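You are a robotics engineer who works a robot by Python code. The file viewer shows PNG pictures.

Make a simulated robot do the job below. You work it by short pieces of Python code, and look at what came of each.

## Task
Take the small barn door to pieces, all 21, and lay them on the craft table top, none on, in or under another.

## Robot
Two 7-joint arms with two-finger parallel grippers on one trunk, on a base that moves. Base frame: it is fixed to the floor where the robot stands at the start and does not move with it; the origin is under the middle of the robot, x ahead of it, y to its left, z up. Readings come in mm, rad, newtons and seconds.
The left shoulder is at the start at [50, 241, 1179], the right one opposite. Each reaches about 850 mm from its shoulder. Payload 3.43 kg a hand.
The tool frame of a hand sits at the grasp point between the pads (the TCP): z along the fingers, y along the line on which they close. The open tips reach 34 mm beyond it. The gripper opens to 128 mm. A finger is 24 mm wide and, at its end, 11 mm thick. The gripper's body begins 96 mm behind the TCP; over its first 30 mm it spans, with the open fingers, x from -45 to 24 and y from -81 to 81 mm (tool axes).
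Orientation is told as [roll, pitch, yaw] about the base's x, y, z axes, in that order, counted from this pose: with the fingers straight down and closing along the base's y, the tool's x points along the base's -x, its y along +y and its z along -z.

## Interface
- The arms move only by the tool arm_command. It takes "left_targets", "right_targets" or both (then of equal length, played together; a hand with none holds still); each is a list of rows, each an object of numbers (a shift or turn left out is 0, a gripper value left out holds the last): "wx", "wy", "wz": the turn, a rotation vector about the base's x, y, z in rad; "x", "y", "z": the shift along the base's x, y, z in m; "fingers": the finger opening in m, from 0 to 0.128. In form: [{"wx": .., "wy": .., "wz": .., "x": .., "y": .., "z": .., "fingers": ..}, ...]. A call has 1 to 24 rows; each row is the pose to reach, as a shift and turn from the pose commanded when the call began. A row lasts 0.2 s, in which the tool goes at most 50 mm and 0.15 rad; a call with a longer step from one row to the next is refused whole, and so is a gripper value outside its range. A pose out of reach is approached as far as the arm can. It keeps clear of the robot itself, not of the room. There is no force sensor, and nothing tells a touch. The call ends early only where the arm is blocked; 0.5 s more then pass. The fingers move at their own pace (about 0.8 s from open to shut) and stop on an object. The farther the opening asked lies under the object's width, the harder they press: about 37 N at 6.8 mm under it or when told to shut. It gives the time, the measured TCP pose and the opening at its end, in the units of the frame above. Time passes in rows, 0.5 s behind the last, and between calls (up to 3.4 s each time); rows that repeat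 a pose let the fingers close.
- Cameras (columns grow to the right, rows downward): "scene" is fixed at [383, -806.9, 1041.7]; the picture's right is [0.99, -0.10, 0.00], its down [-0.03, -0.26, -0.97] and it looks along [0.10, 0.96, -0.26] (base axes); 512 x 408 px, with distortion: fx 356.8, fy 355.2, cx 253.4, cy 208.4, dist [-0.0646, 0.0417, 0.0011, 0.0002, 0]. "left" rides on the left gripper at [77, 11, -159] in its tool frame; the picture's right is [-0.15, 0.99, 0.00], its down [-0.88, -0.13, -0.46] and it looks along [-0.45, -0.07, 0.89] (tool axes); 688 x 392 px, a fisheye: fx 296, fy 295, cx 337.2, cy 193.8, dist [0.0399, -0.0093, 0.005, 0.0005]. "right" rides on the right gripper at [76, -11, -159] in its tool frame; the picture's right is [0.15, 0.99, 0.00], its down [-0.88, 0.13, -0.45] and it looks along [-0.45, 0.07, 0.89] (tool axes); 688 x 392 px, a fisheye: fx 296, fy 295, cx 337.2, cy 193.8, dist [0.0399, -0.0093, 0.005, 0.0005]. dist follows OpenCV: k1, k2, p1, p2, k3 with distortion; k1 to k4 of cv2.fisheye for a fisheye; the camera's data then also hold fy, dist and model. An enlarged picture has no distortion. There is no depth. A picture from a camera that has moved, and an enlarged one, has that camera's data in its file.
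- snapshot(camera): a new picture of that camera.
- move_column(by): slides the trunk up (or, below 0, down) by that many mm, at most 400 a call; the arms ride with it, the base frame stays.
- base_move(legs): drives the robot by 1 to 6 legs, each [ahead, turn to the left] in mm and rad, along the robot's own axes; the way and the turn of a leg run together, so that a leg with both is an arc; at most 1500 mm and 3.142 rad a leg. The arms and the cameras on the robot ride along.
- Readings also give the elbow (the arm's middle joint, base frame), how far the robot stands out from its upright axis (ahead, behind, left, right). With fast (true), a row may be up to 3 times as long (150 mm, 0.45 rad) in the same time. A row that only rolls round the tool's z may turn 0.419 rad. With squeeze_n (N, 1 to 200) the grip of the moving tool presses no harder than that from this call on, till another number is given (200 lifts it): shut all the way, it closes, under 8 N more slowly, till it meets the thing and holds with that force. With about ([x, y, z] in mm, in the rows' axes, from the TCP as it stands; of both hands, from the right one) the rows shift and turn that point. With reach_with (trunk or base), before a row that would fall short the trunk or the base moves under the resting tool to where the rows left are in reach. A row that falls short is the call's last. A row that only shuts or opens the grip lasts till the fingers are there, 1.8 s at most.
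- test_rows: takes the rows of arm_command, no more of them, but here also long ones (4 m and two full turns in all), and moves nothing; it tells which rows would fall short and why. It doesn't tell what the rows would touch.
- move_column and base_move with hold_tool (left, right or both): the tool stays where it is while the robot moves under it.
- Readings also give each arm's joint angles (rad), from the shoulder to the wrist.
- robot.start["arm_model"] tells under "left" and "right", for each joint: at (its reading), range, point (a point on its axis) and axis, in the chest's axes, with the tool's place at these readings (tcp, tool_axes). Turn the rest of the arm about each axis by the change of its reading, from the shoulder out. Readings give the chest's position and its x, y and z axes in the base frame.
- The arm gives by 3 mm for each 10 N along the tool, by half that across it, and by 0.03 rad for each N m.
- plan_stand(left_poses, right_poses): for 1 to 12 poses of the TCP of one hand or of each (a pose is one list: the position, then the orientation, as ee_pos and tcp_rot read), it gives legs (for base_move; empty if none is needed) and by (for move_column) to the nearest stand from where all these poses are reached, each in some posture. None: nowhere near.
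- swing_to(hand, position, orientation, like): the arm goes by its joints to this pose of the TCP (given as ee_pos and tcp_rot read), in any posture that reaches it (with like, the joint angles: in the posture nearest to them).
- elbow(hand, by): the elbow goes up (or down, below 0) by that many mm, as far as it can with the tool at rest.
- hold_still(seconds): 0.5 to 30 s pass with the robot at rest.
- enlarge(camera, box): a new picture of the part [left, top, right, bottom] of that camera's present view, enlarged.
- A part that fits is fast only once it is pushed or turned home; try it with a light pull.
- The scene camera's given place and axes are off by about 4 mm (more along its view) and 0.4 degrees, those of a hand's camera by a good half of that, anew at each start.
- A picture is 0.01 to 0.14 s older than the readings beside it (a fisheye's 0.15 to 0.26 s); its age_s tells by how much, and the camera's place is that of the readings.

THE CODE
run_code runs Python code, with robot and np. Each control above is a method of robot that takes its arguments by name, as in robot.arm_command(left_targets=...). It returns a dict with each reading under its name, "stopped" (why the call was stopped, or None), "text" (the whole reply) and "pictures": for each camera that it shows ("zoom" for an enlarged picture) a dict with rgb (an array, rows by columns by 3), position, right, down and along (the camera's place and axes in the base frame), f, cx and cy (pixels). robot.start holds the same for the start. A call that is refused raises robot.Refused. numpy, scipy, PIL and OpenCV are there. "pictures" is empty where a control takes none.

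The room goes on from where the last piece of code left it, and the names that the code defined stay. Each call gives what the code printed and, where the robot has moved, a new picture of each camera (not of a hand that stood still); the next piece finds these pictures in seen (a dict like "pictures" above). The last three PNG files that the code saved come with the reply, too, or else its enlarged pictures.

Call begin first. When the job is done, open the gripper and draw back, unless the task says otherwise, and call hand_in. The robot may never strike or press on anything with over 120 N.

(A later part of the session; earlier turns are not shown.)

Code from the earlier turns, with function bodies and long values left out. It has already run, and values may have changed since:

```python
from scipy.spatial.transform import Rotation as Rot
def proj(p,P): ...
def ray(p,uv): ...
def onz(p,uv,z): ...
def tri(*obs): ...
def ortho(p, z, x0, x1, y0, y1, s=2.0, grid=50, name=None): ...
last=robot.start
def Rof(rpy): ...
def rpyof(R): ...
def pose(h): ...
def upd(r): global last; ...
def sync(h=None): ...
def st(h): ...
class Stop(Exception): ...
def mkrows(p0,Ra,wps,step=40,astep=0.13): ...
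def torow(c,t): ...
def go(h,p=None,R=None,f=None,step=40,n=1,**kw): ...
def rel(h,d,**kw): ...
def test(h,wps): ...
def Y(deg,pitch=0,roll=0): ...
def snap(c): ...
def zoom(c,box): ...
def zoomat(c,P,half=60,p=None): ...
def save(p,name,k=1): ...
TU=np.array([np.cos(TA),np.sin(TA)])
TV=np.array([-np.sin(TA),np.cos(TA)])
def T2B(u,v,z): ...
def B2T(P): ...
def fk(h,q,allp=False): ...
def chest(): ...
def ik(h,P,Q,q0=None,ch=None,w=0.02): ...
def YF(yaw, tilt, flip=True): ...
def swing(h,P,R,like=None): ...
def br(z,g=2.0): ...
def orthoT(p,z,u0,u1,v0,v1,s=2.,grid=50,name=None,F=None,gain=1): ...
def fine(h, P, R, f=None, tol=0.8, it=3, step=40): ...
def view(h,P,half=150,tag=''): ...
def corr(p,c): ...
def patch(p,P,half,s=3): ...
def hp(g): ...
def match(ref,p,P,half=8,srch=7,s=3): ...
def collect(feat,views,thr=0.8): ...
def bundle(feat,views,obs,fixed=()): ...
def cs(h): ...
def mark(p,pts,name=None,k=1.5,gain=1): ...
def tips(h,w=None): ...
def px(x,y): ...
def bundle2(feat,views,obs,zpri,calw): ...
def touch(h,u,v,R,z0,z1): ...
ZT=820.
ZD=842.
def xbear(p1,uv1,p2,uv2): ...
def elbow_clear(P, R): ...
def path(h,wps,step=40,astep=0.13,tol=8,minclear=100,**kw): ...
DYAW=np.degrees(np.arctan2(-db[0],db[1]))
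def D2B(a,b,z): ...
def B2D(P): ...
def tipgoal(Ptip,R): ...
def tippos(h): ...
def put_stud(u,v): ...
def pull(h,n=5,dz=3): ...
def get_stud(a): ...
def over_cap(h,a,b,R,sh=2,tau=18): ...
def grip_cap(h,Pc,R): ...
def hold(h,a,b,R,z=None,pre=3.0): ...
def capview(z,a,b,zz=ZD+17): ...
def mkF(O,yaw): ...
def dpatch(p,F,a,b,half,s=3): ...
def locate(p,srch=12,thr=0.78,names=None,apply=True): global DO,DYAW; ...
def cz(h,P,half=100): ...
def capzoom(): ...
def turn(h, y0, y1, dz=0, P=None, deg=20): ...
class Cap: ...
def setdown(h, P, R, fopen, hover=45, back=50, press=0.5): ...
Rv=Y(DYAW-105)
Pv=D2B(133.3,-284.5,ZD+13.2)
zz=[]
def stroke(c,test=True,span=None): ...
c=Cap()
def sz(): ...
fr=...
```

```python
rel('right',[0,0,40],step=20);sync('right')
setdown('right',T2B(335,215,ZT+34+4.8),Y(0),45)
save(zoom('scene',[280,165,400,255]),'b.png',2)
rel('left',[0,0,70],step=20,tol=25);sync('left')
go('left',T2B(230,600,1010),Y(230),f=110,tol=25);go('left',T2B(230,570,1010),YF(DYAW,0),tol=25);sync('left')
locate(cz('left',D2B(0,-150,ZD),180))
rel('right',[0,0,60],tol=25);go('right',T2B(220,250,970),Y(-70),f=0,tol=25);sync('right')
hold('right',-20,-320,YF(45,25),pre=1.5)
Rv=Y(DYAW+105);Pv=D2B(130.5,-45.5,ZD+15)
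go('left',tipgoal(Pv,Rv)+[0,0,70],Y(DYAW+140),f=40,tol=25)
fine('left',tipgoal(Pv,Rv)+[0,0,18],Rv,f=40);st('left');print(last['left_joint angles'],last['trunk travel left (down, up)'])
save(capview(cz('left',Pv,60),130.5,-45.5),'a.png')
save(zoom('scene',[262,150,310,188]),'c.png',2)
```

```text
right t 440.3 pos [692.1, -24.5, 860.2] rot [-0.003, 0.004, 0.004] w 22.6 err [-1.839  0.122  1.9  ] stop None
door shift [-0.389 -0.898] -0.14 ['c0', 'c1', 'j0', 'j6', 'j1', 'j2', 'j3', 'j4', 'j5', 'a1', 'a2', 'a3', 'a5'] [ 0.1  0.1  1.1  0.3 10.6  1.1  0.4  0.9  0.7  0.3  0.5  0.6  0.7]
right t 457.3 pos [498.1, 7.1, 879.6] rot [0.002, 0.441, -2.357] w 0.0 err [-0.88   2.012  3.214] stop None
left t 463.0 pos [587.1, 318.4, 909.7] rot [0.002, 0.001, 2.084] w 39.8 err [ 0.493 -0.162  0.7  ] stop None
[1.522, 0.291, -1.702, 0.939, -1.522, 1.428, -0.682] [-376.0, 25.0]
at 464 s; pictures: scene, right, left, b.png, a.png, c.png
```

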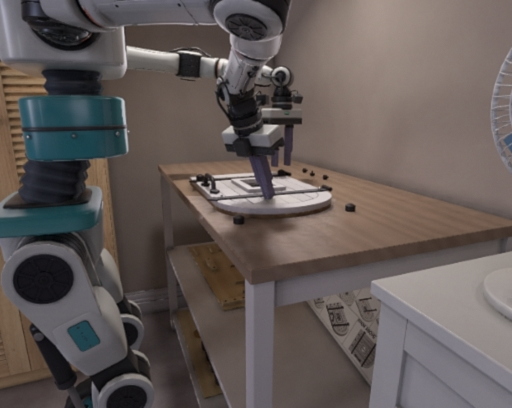

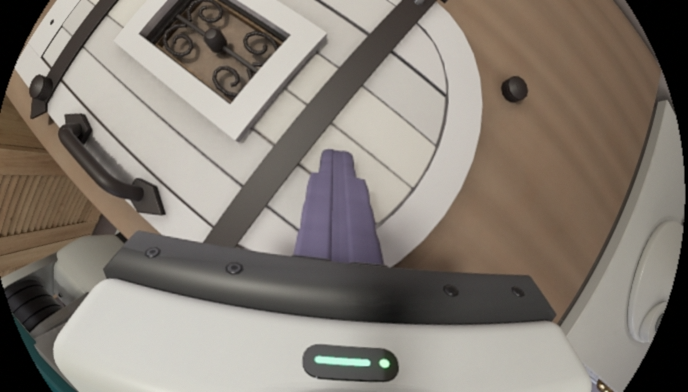

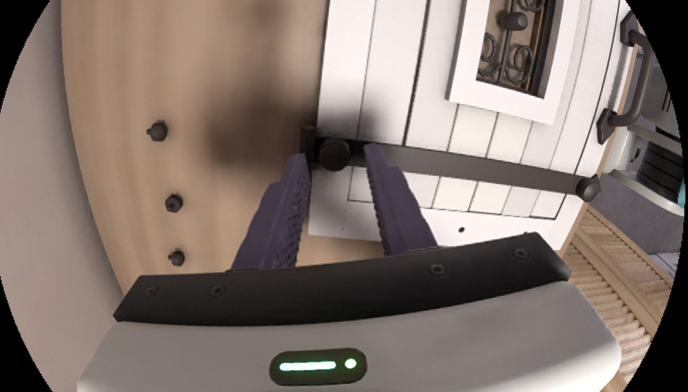

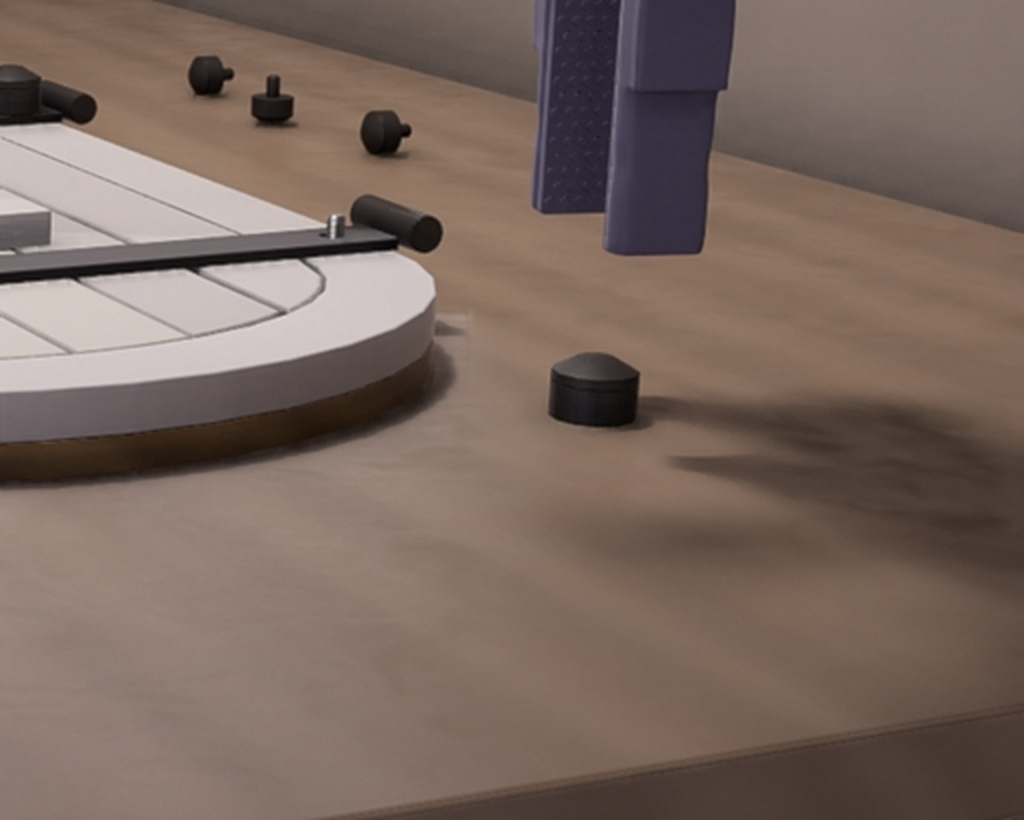

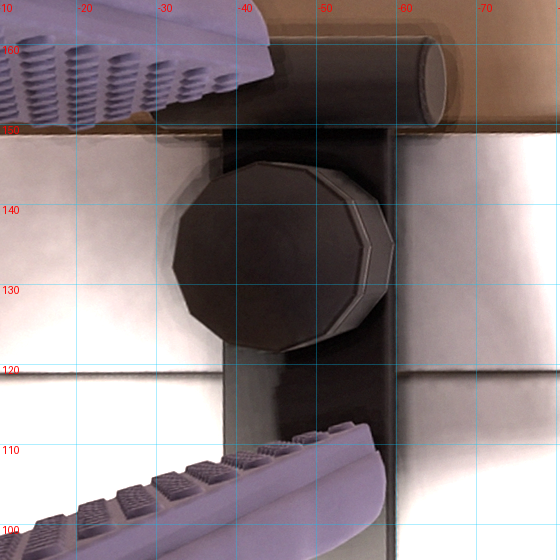

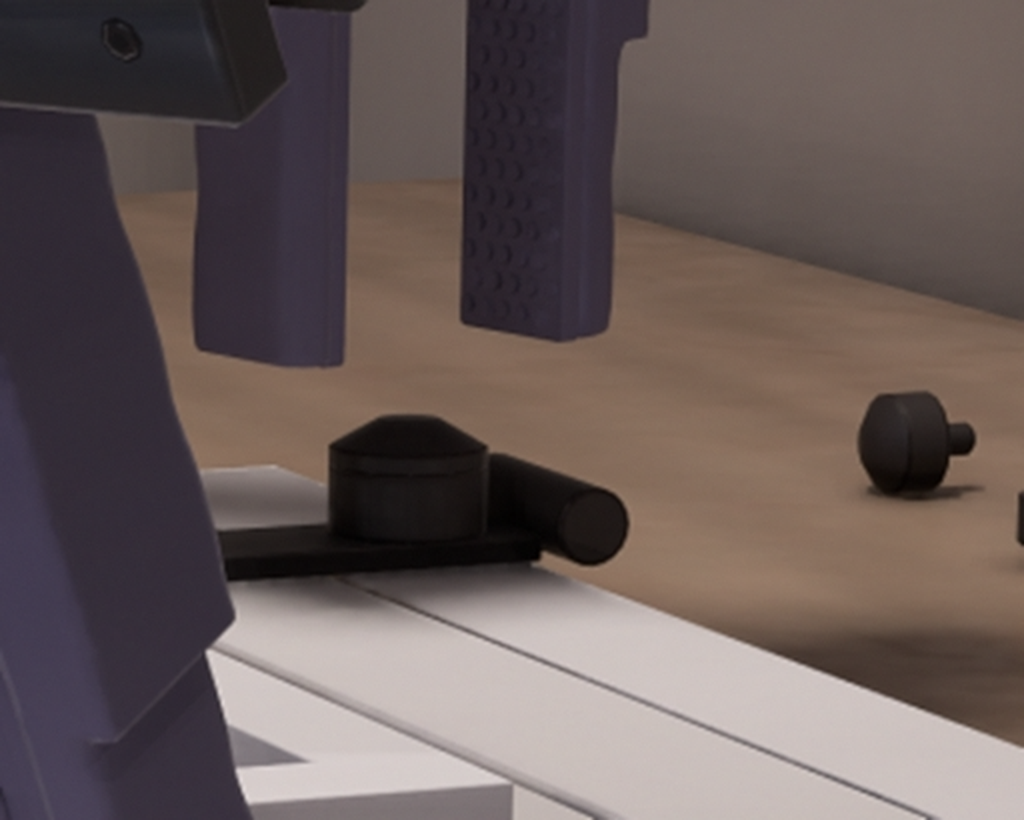

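```python
Pv=D2B(133.3,-44.3,0);Rv=Y(DYAW+81)
def sz(): upd(robot.hold_still(seconds=0.5));return zoom('scene',[266,156,306,188])['rgb']
fine('left',np.r_[Pv[:2],897],Rv,f=38,it=2);zz=[]
for z_ in (892,890):
    go('left',np.r_[Pv[:2],z_],n=2);zz.append(sz());st('left')
save(np.hstack(zz),'a.png',1.8)
```

```text
left t 466.9 pos [589.5, 321.3, 891.0] rot [0.005, -0.002, 1.671] w 38.3 err [ 0.479  0.879 -1.   ] stop None
left t 468.2 pos [588.4, 321.7, 889.4] rot [0.003, -0.002, 1.671] w 37.7 err [-0.621  1.279 -0.6  ] stop None
at 468 s; pictures: scene, left, a.png
```

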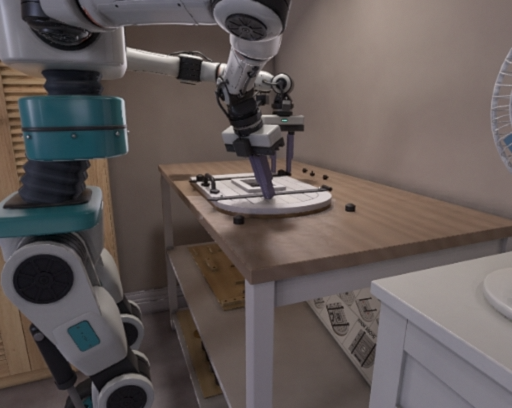

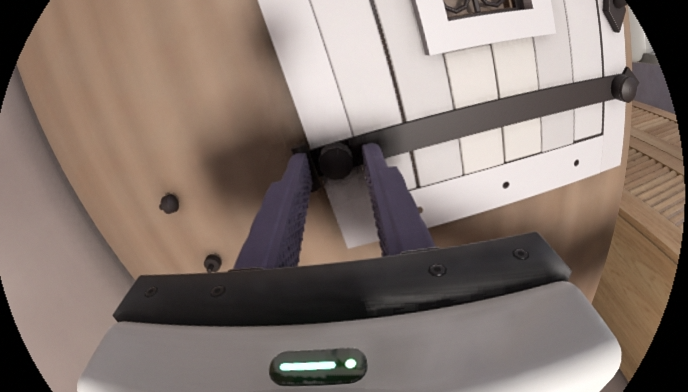

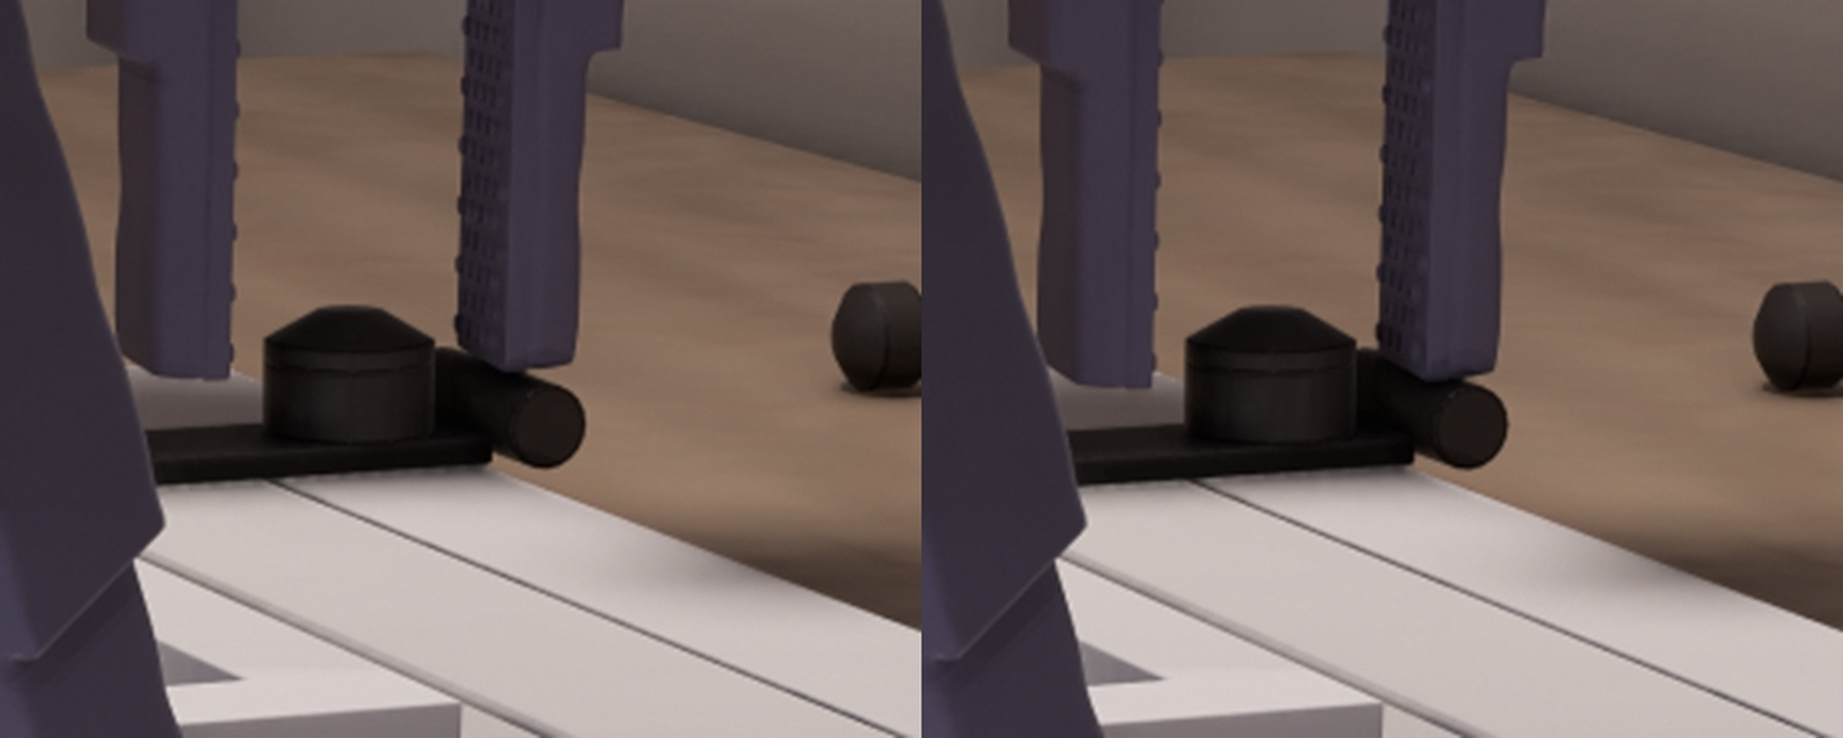

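```python
c=Cap();c.h='left';c.xy=Pv[:2].copy();c.z=890.3;c.turned=0;c.maxrise=0;c.clear=3.5;c.y=DYAW+81;c.y0=DYAW+81;c.span=210;c.sq=200;c.deg=18
for k in range(9):
    fr=stroke(c,test=c.turned+210>1200)
    if fr:break
print(fr);save(sz(),'a.png',1.8)
```

```text
turns 0.58 w 22.5 22.5 start err [-0.  -0.8 -0.8] shift [ 0.7 -0.7] off 2.9 ez 1.6 lift None
turns 1.17 w 22.5 22.5 start err [ 1.  -0.4  0.4] shift [ 0.3 -0.6] off 0.1 ez 0.3 lift None
turns 1.75 w 22.5 22.5 start err [ 1.3  0.5 -0.7] shift [-0.3 -0.1] off 0.5 ez 1.9 lift None
turns 2.33 w 22.6 22.7 start err [2.3 2.1 0.3] shift [-0.1 -0.4] off 1.1 ez 0.6 lift None
turns 2.92 w 22.7 22.7 start err [1.3 1.  0.8] shift [-0.4 -0.5] off 1.2 ez -0.5 lift None
turns 3.50 w 22.9 22.9 start err [-0.4 -0.1 -0.2] shift [0.1 0.7] off -0.7 ez -0.6 lift 0.0
turns 4.08 w 22.5 22.5 start err [0.7 0.4 0.3] shift [-0. -0.] off 0.1 ez 0.1 lift 4.2
True
at 540 s; pictures: scene, left, a.png
```

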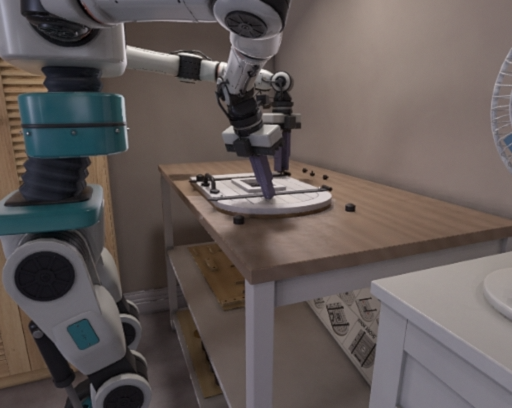

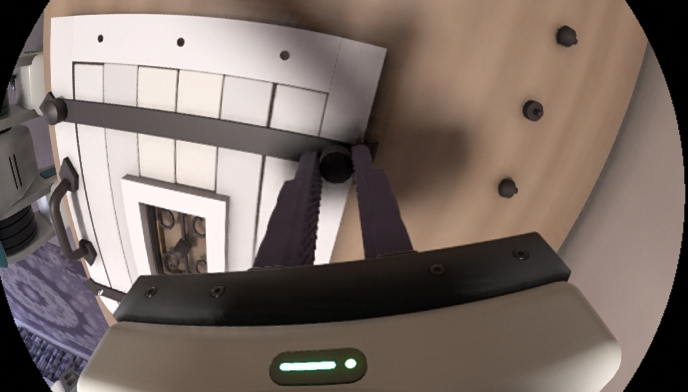

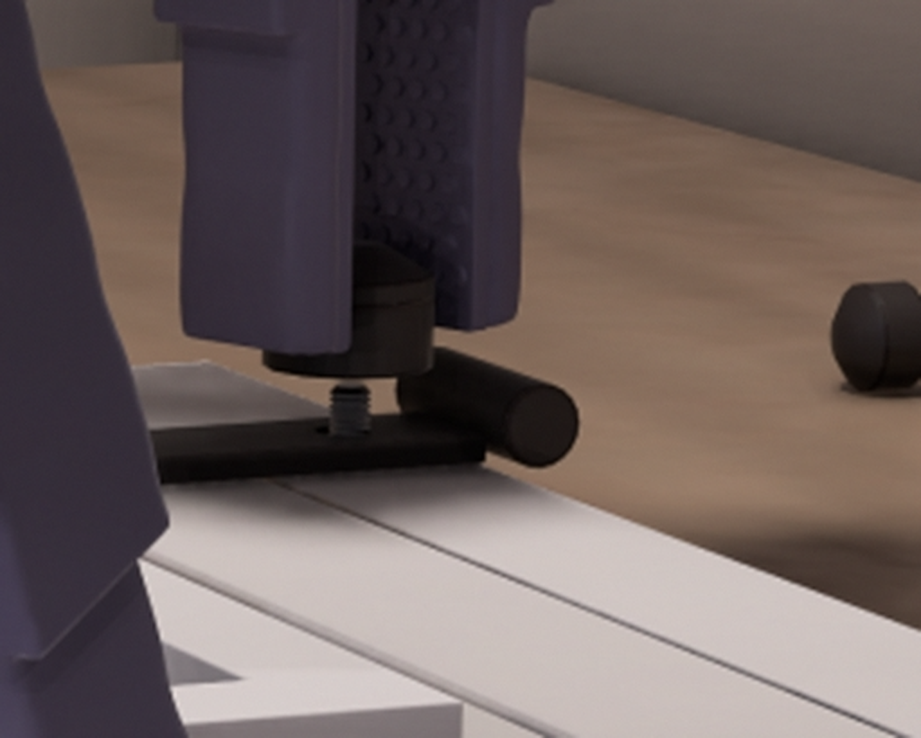

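```python
rel('left',[0,0,50],step=20);sync('left')
turn('left',DYAW+291,195)
R=YF(15,17);setdown('left',tipgoal(T2B(412,680,ZT+7.7),R),R,45)
save(cz('left',T2B(412,680,ZT),90),'b.png')
rel('left',[0,0,40],tol=25)
Rv=Y(DYAW+165);Pv=D2B(-130.5,-45.5,ZD+5.5)
go('left',tipgoal(Pv,Rv)+[0,0,90],Rv,f=40,tol=25)
fine('left',tipgoal(Pv,Rv)+[0,0,25],Rv,f=40);st('left');print(last['left_joint angles'],last['trunk travel left (down, up)'],B2T(last['left_elbow']))
save(capview(cz('left',Pv,60),-130.5,-45.5),'a.png')
```

```text
left t 546.9 pos [638.0, 442.5, 861.0] rot [0.001, 0.295, -2.874] w 22.5 err [-0.363  0.61   1.286] stop None
left t 555.0 pos [332.7, 252.4, 905.4] rot [-0.003, 0.007, 3.137] w 39.6 err [-1.115 -1.221 -1.1  ] stop None
[1.438, 0.787, -1.688, 2.222, -1.782, 1.463, 1.173] [-382.0, 19.0] [  -1.919  872.217 1178.7  ]
at 556 s; pictures: scene, left, b.png, a.png
```

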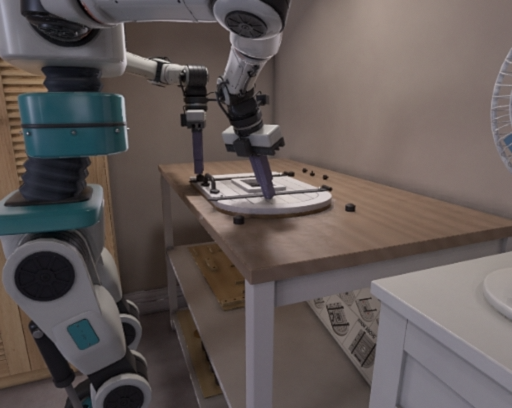

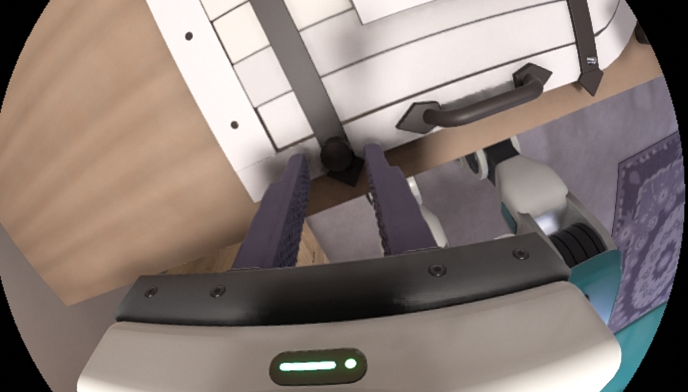

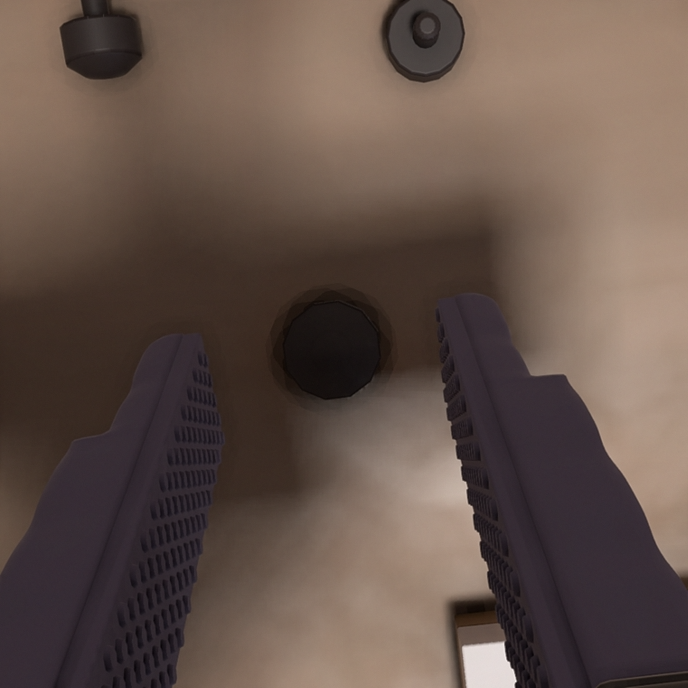

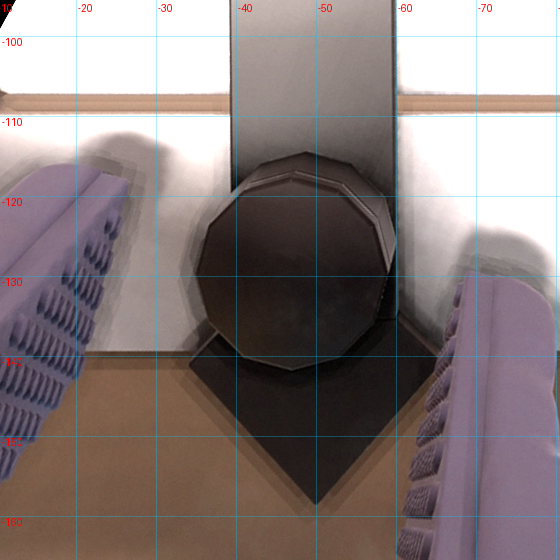

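```python
Pv=D2B(-129.6,-47,0)
fine('left',np.r_[Pv[:2],ZD+34+12],Rv,f=38,it=2)
c=Cap();c.h='left';c.xy=Pv[:2].copy();c.z=ZD+34+6.5;c.turned=0;c.maxrise=3;c.clear=2;c.y=DYAW+165;c.y0=DYAW-45;c.span=300;c.sq=200;c.deg=18
for k in range(7):
    fr=stroke(c,test=c.turned+300>1150)
    if fr:break
print(fr);upd(robot.hold_still(seconds=0.5));save(zoom('scene',[180,160,220,192]),'a.png',1.8)
```

```text
turns 0.83 w 22.8 22.8 start err [-0.7 -0.6  0.3] shift [-0.5  0.5] off -0.6 ez -0.3 lift None
turns 1.67 w 22.4 22.4 start err [-2.   1.2  1. ] shift [-0.2  0.4] off -2.1 ez -0.5 lift None
turns 2.50 w 22.8 22.8 start err [-1.1  2.3  0.6] shift [0.3 0.3] off -1.9 ez 1.2 lift None
turns 3.33 w 22.7 22.7 start err [-0.   0.8 -0.8] shift [-0.2  0.5] off -0.1 ez 1.6 lift 0.1
turns 4.17 w 23.1 23.1 start err [-1.8  1.3  0.5] shift [0.5 0.8] off -2.5 ez 2.4 lift 2.4
Traceback (most recent call last):
  File "code63", line 6, in <module>
    fr=stroke(c,test=c.turned+300>1150)
  File "code57", line 9, in stroke
    if not 21<w<24.6: raise Stop(f'grip width {w}')
                      ^^^^^^^^^^^^^^^^^^^^^^^^^^^^^
Stop: grip width 24.9
at 631 s; pictures: scene, left
```

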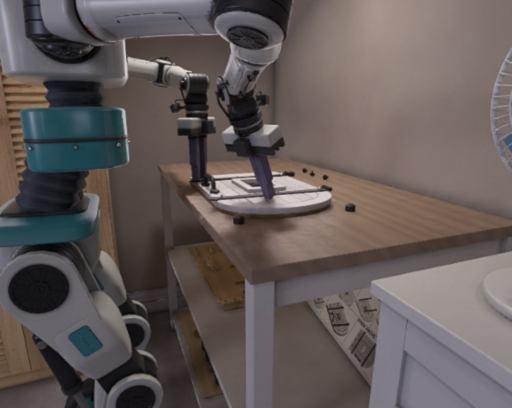

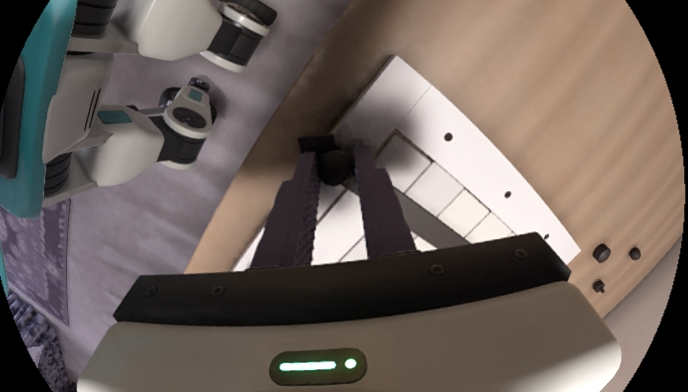

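```python
a=zoom('scene',[180,160,220,192])['rgb'];pull('left',4,3);b=zoom('scene',[180,160,220,192])['rgb'];save(np.hstack([a,b]),'a.png',1.8)
save(br(cz('left',tippos('left'),45)),'b.png')
```

```text
pull [-0.6, 0.8, 0.7, -0.3] w 24.9
at 634 s; pictures: scene, left, a.png, b.png
```

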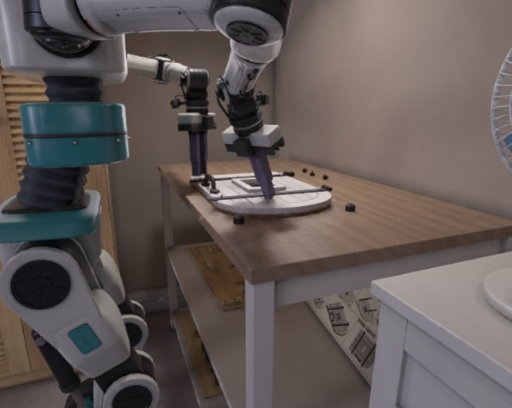

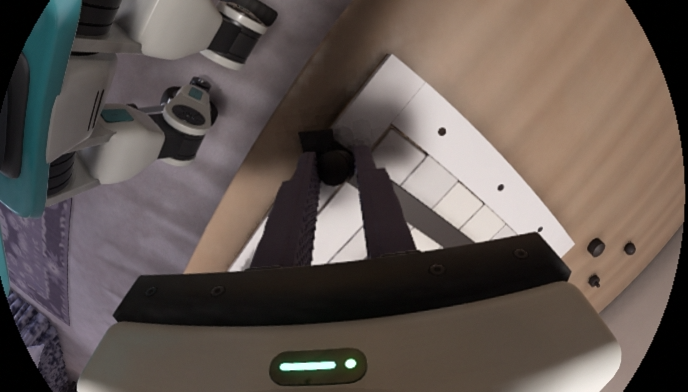

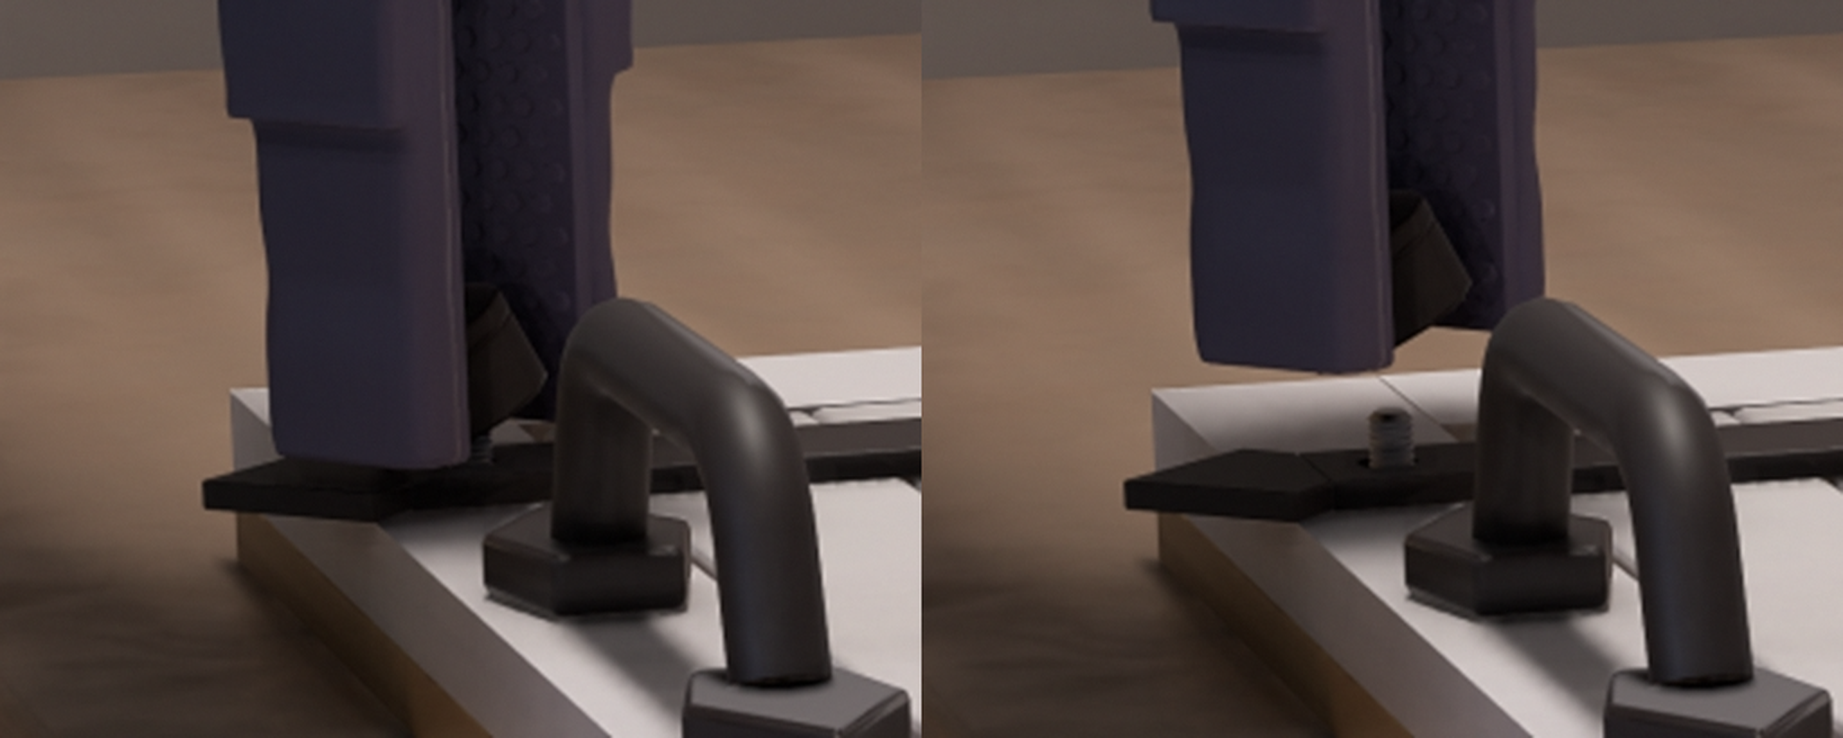

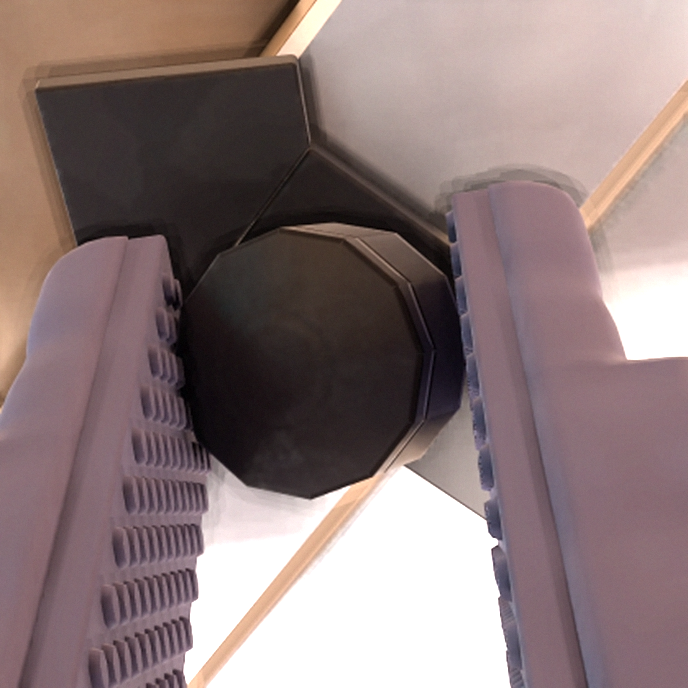

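```python
rel('left',[0,0,70],step=20);sync('left')
turn('left',DYAW-45,195,deg=10)
R=YF(15,17);setdown('left',tipgoal(T2B(412,615,ZT+5.2),R),R,45)
save(cz('left',T2B(412,615,ZT),110),'b.png')
```

```text
left t 646.2 pos [655.7, 378.9, 857.0] rot [0.005, 0.295, -2.885] w 24.9 err [ 0.514 -0.205 -0.214] stop None
at 649 s; pictures: scene, left, b.png
```

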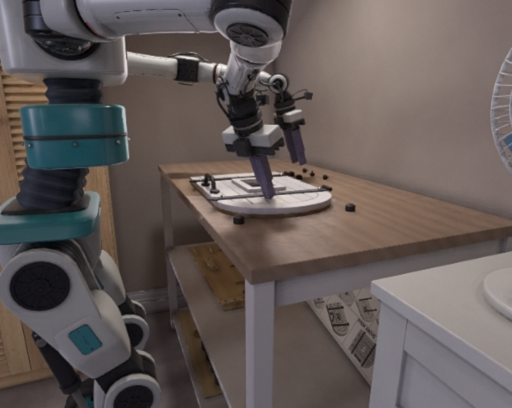

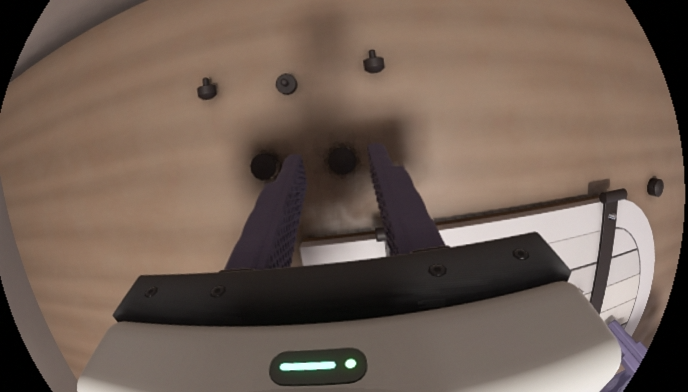

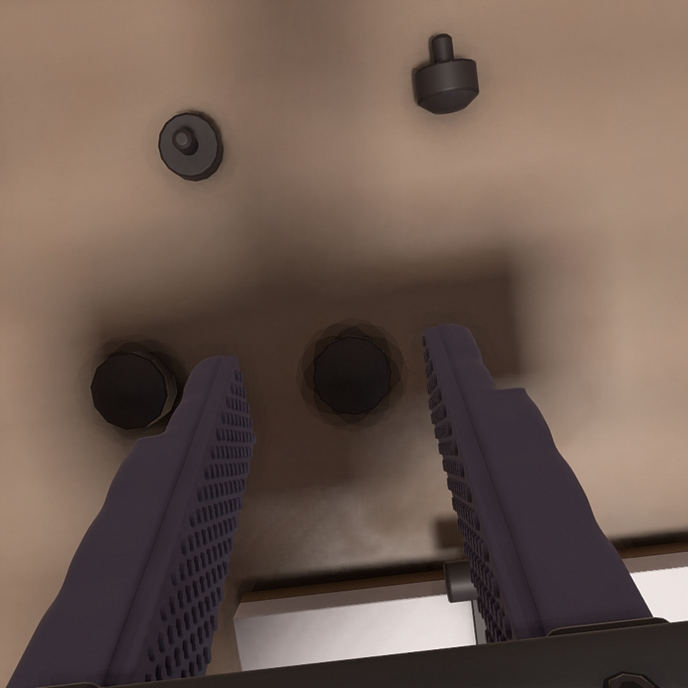

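```python
rel('left',[0,0,60],tol=25);go('left',T2B(230,580,1010),YF(DYAW,0),f=110,tol=25);sync('left')
rel('right',[0,0,30],step=15,tol=25);sync('right')
zv=cz('left',D2B(0,-150,ZD),180);locate(zv)
hold('right',-95,-322,YF(45,25),pre=2)
Rhd=YF(DYAW-90,25);Pb=D2B(-130.5,-165,ZD+35)
Pg=Pb+Rhd[:,2]*8
go('left',T2B(120,540,1000),YF(-40,10),f=40,tol=25)
fine('left',tipgoal(Pg,Rhd)+[0,0,30],Rhd,f=40);st('left')
z=cz('left',Pb,100);mark(z,[D2B(-130.5+s*6,b,ZD+35) for s in(-1,1) for b in(-140,-165,-190)]+[D2B(-130.5,b,ZD+7) for b in(-94,-236)],'a.png',gain=1.4)
zs=zoom('scene',[180,150,250,205]);mark(zs,[D2B(-130.5,b,ZD+41) for b in(-140,-165,-190)]+tips('left'),'b.png',2);
```

```text
door shift [ 1.996 -0.136] -0.23 ['c0', 'c1', 'j0', 'j6', 'j2', 'j3', 'j4', 'j5', 'a1', 'a3', 'a5'] [0.5 0.2 0.7 0.3 0.7 0.3 0.6 0.4 1.6 1.2 1. ]
right t 657.4 pos [428.6, -15.1, 880.5] rot [0.011, 0.437, -2.354] w 0.0 err [ 1.115 -0.004  4.614] stop None
left t 662.6 pos [361.5, 149.5, 930.6] rot [-0.002, 0.435, 1.825] w 39.8 err [-0.569  0.265  0.036] stop None
at 663 s; pictures: scene, right, left, a.png, b.png
```

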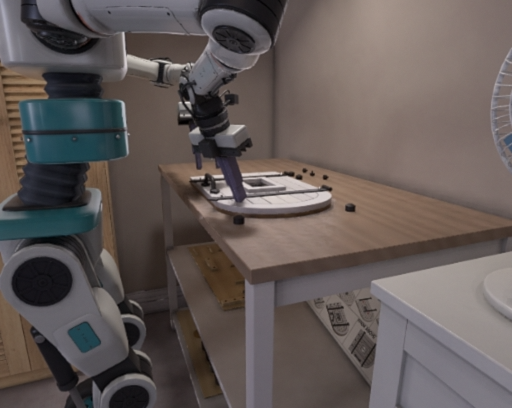

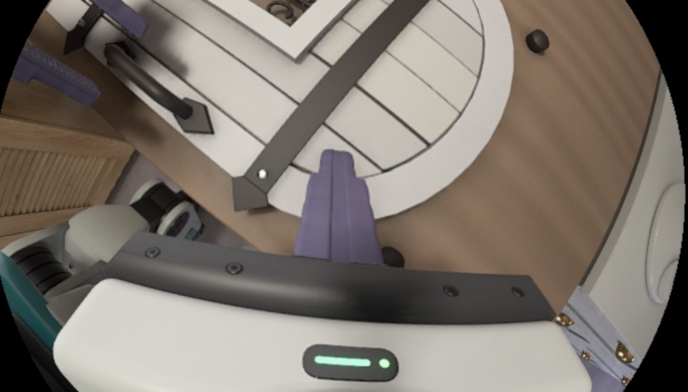

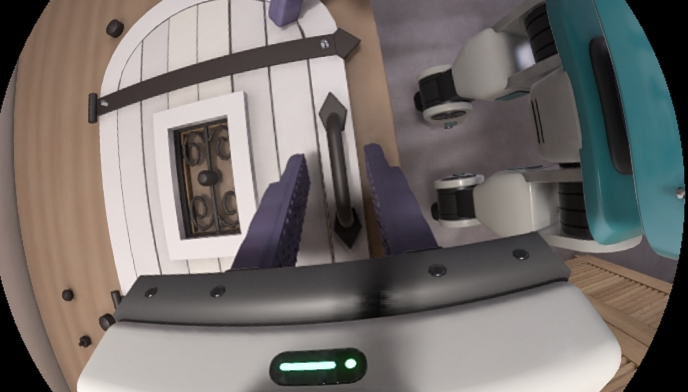

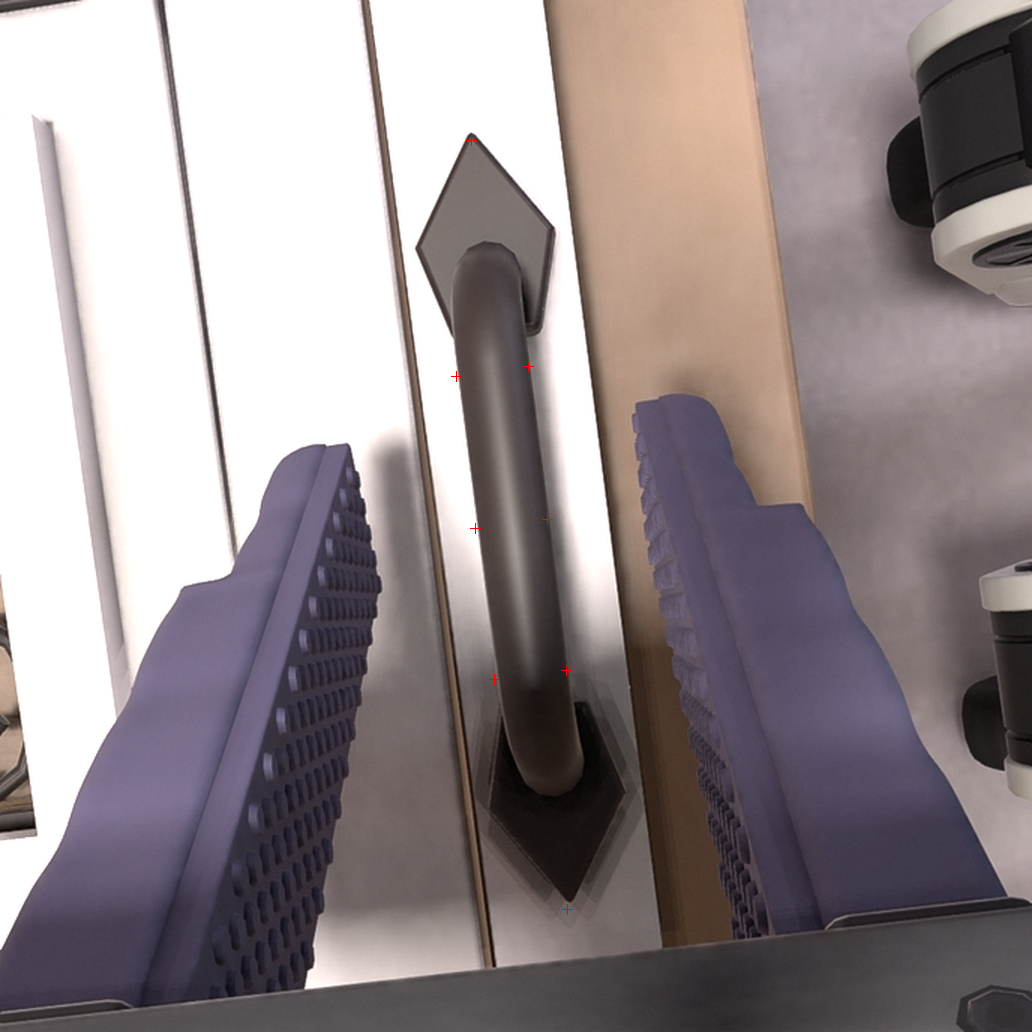

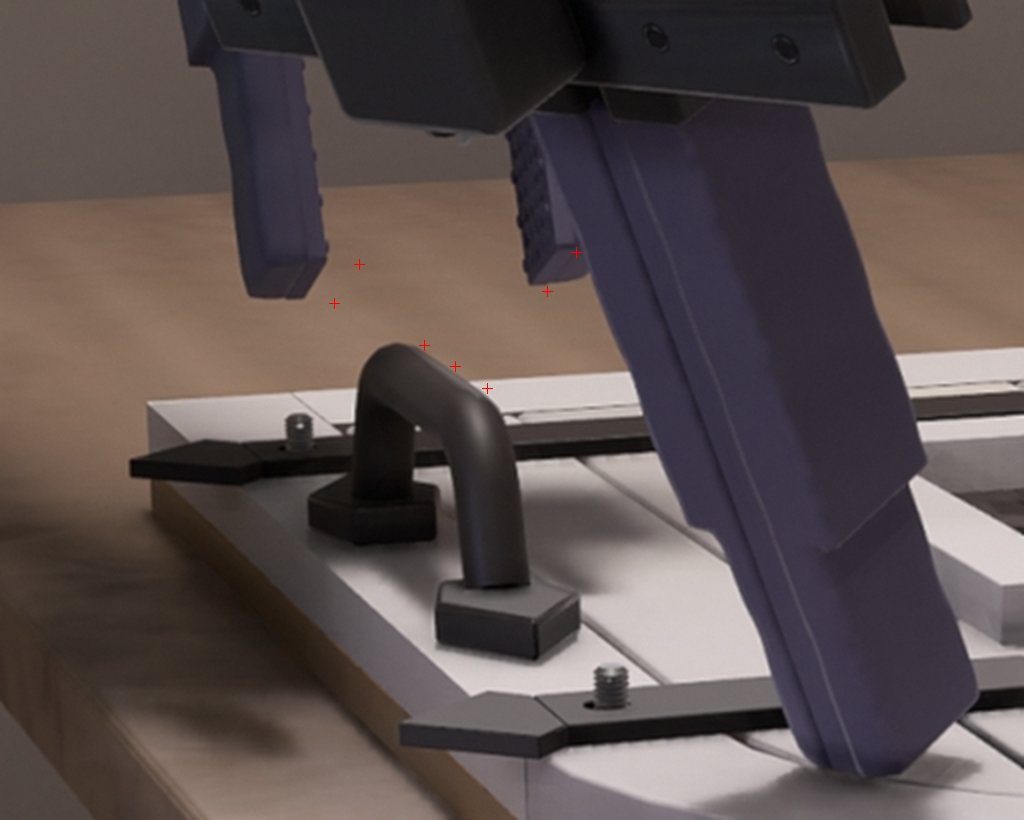

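```python
Pg=Pb+Rhd[:,2]*9.5+D2B(-0.5,0,0)-D2B(0,0,0)
fine('left',tipgoal(Pg,Rhd),Rhd,step=12,it=2);st('left')
go('left',f=0,n=5,squeeze_n=200);st('left')
a=zoom('scene',[180,150,250,205])['rgb']
pull('left',4,3);st('right')
b=zoom('scene',[180,150,250,205])['rgb'];save(np.hstack([a,b]),'a.png',1.8)
```

```text
left t 665.3 pos [362.1, 149.5, 901.5] rot [0.003, 0.441, 1.826] w 39.8 err [0.361 1.002 2.295] stop None
left t 666.8 pos [362.8, 148.8, 900.7] rot [-0.001, 0.444, 1.824] w 10.8 err [1.061 0.302 1.495] stop None
pull [-1.4, 0.5, 0.4, 1.0] w 10.8
right t 668.8 pos [428.7, -15.1, 880.5] rot [0.006, 0.436, -2.356] w 0.0 err [ 1.215 -0.004  4.614] stop None
at 669 s; pictures: scene, left, a.png
```

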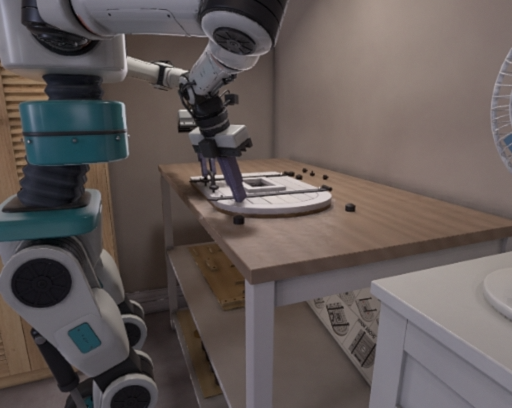

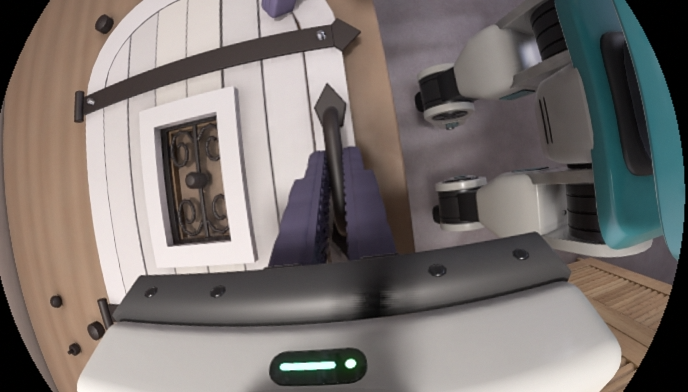

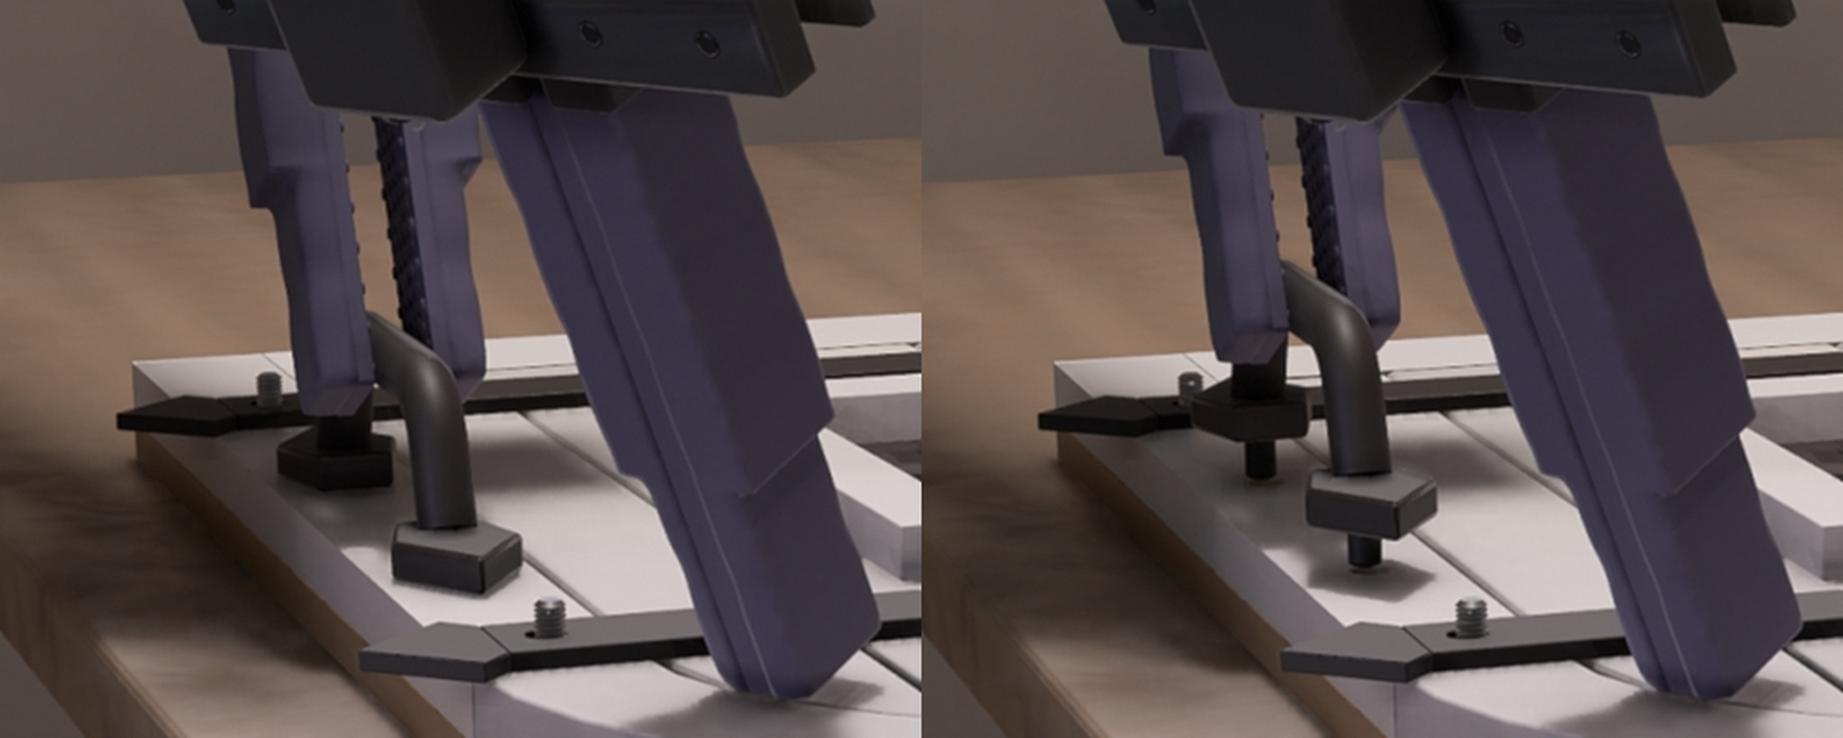

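```python
rel('left',[0,0,90],step=25);sync('left')
U3=np.r_[TU,0];V3=np.r_[TV,0]
def Rroll(phi): return Rot.from_rotvec(-U3*np.radians(phi)).as_matrix()@YF(15,25)
print(Rroll(25)[:,2]@V3)
def barpose(v,z,phi,u=440):
    R=Rroll(phi);return tipgoal(T2B(u,v,ZT+z)+R[:,2]*8,R),R
P,R=barpose(474,42,22)
test('left',[dict(p=T2B(250,490,1010),R=YF(-30,25)),dict(p=P+[0,0,60],R=R),dict(p=P),dict(p=barpose(506,14,0)[0],R=Rroll(0))])
path('left',[dict(p=T2B(250,490,1010),R=YF(-30,25)),dict(p=P+[0,0,60],R=R)],step=30,tol=25)
fine('left',P+[0,0,8],R,step=20,it=2);st('left')
go('left',P,step=4);st('left')
save(zoom('scene',[290,140,380,212]),'a.png',2)
```

```text
-0.38302222155948895
every row is in reach
left t 675.5 pos [715.1, 257.5, 890.9] rot [0.412, 0.408, -2.709] w 10.8 err [-0.329 -0.912 -0.948] stop None
left t 676.3 pos [714.7, 258.0, 883.0] rot [0.412, 0.409, -2.709] w 10.8 err [-0.729 -0.412 -0.848] stop None
at 676 s; pictures: scene, left, a.png
```

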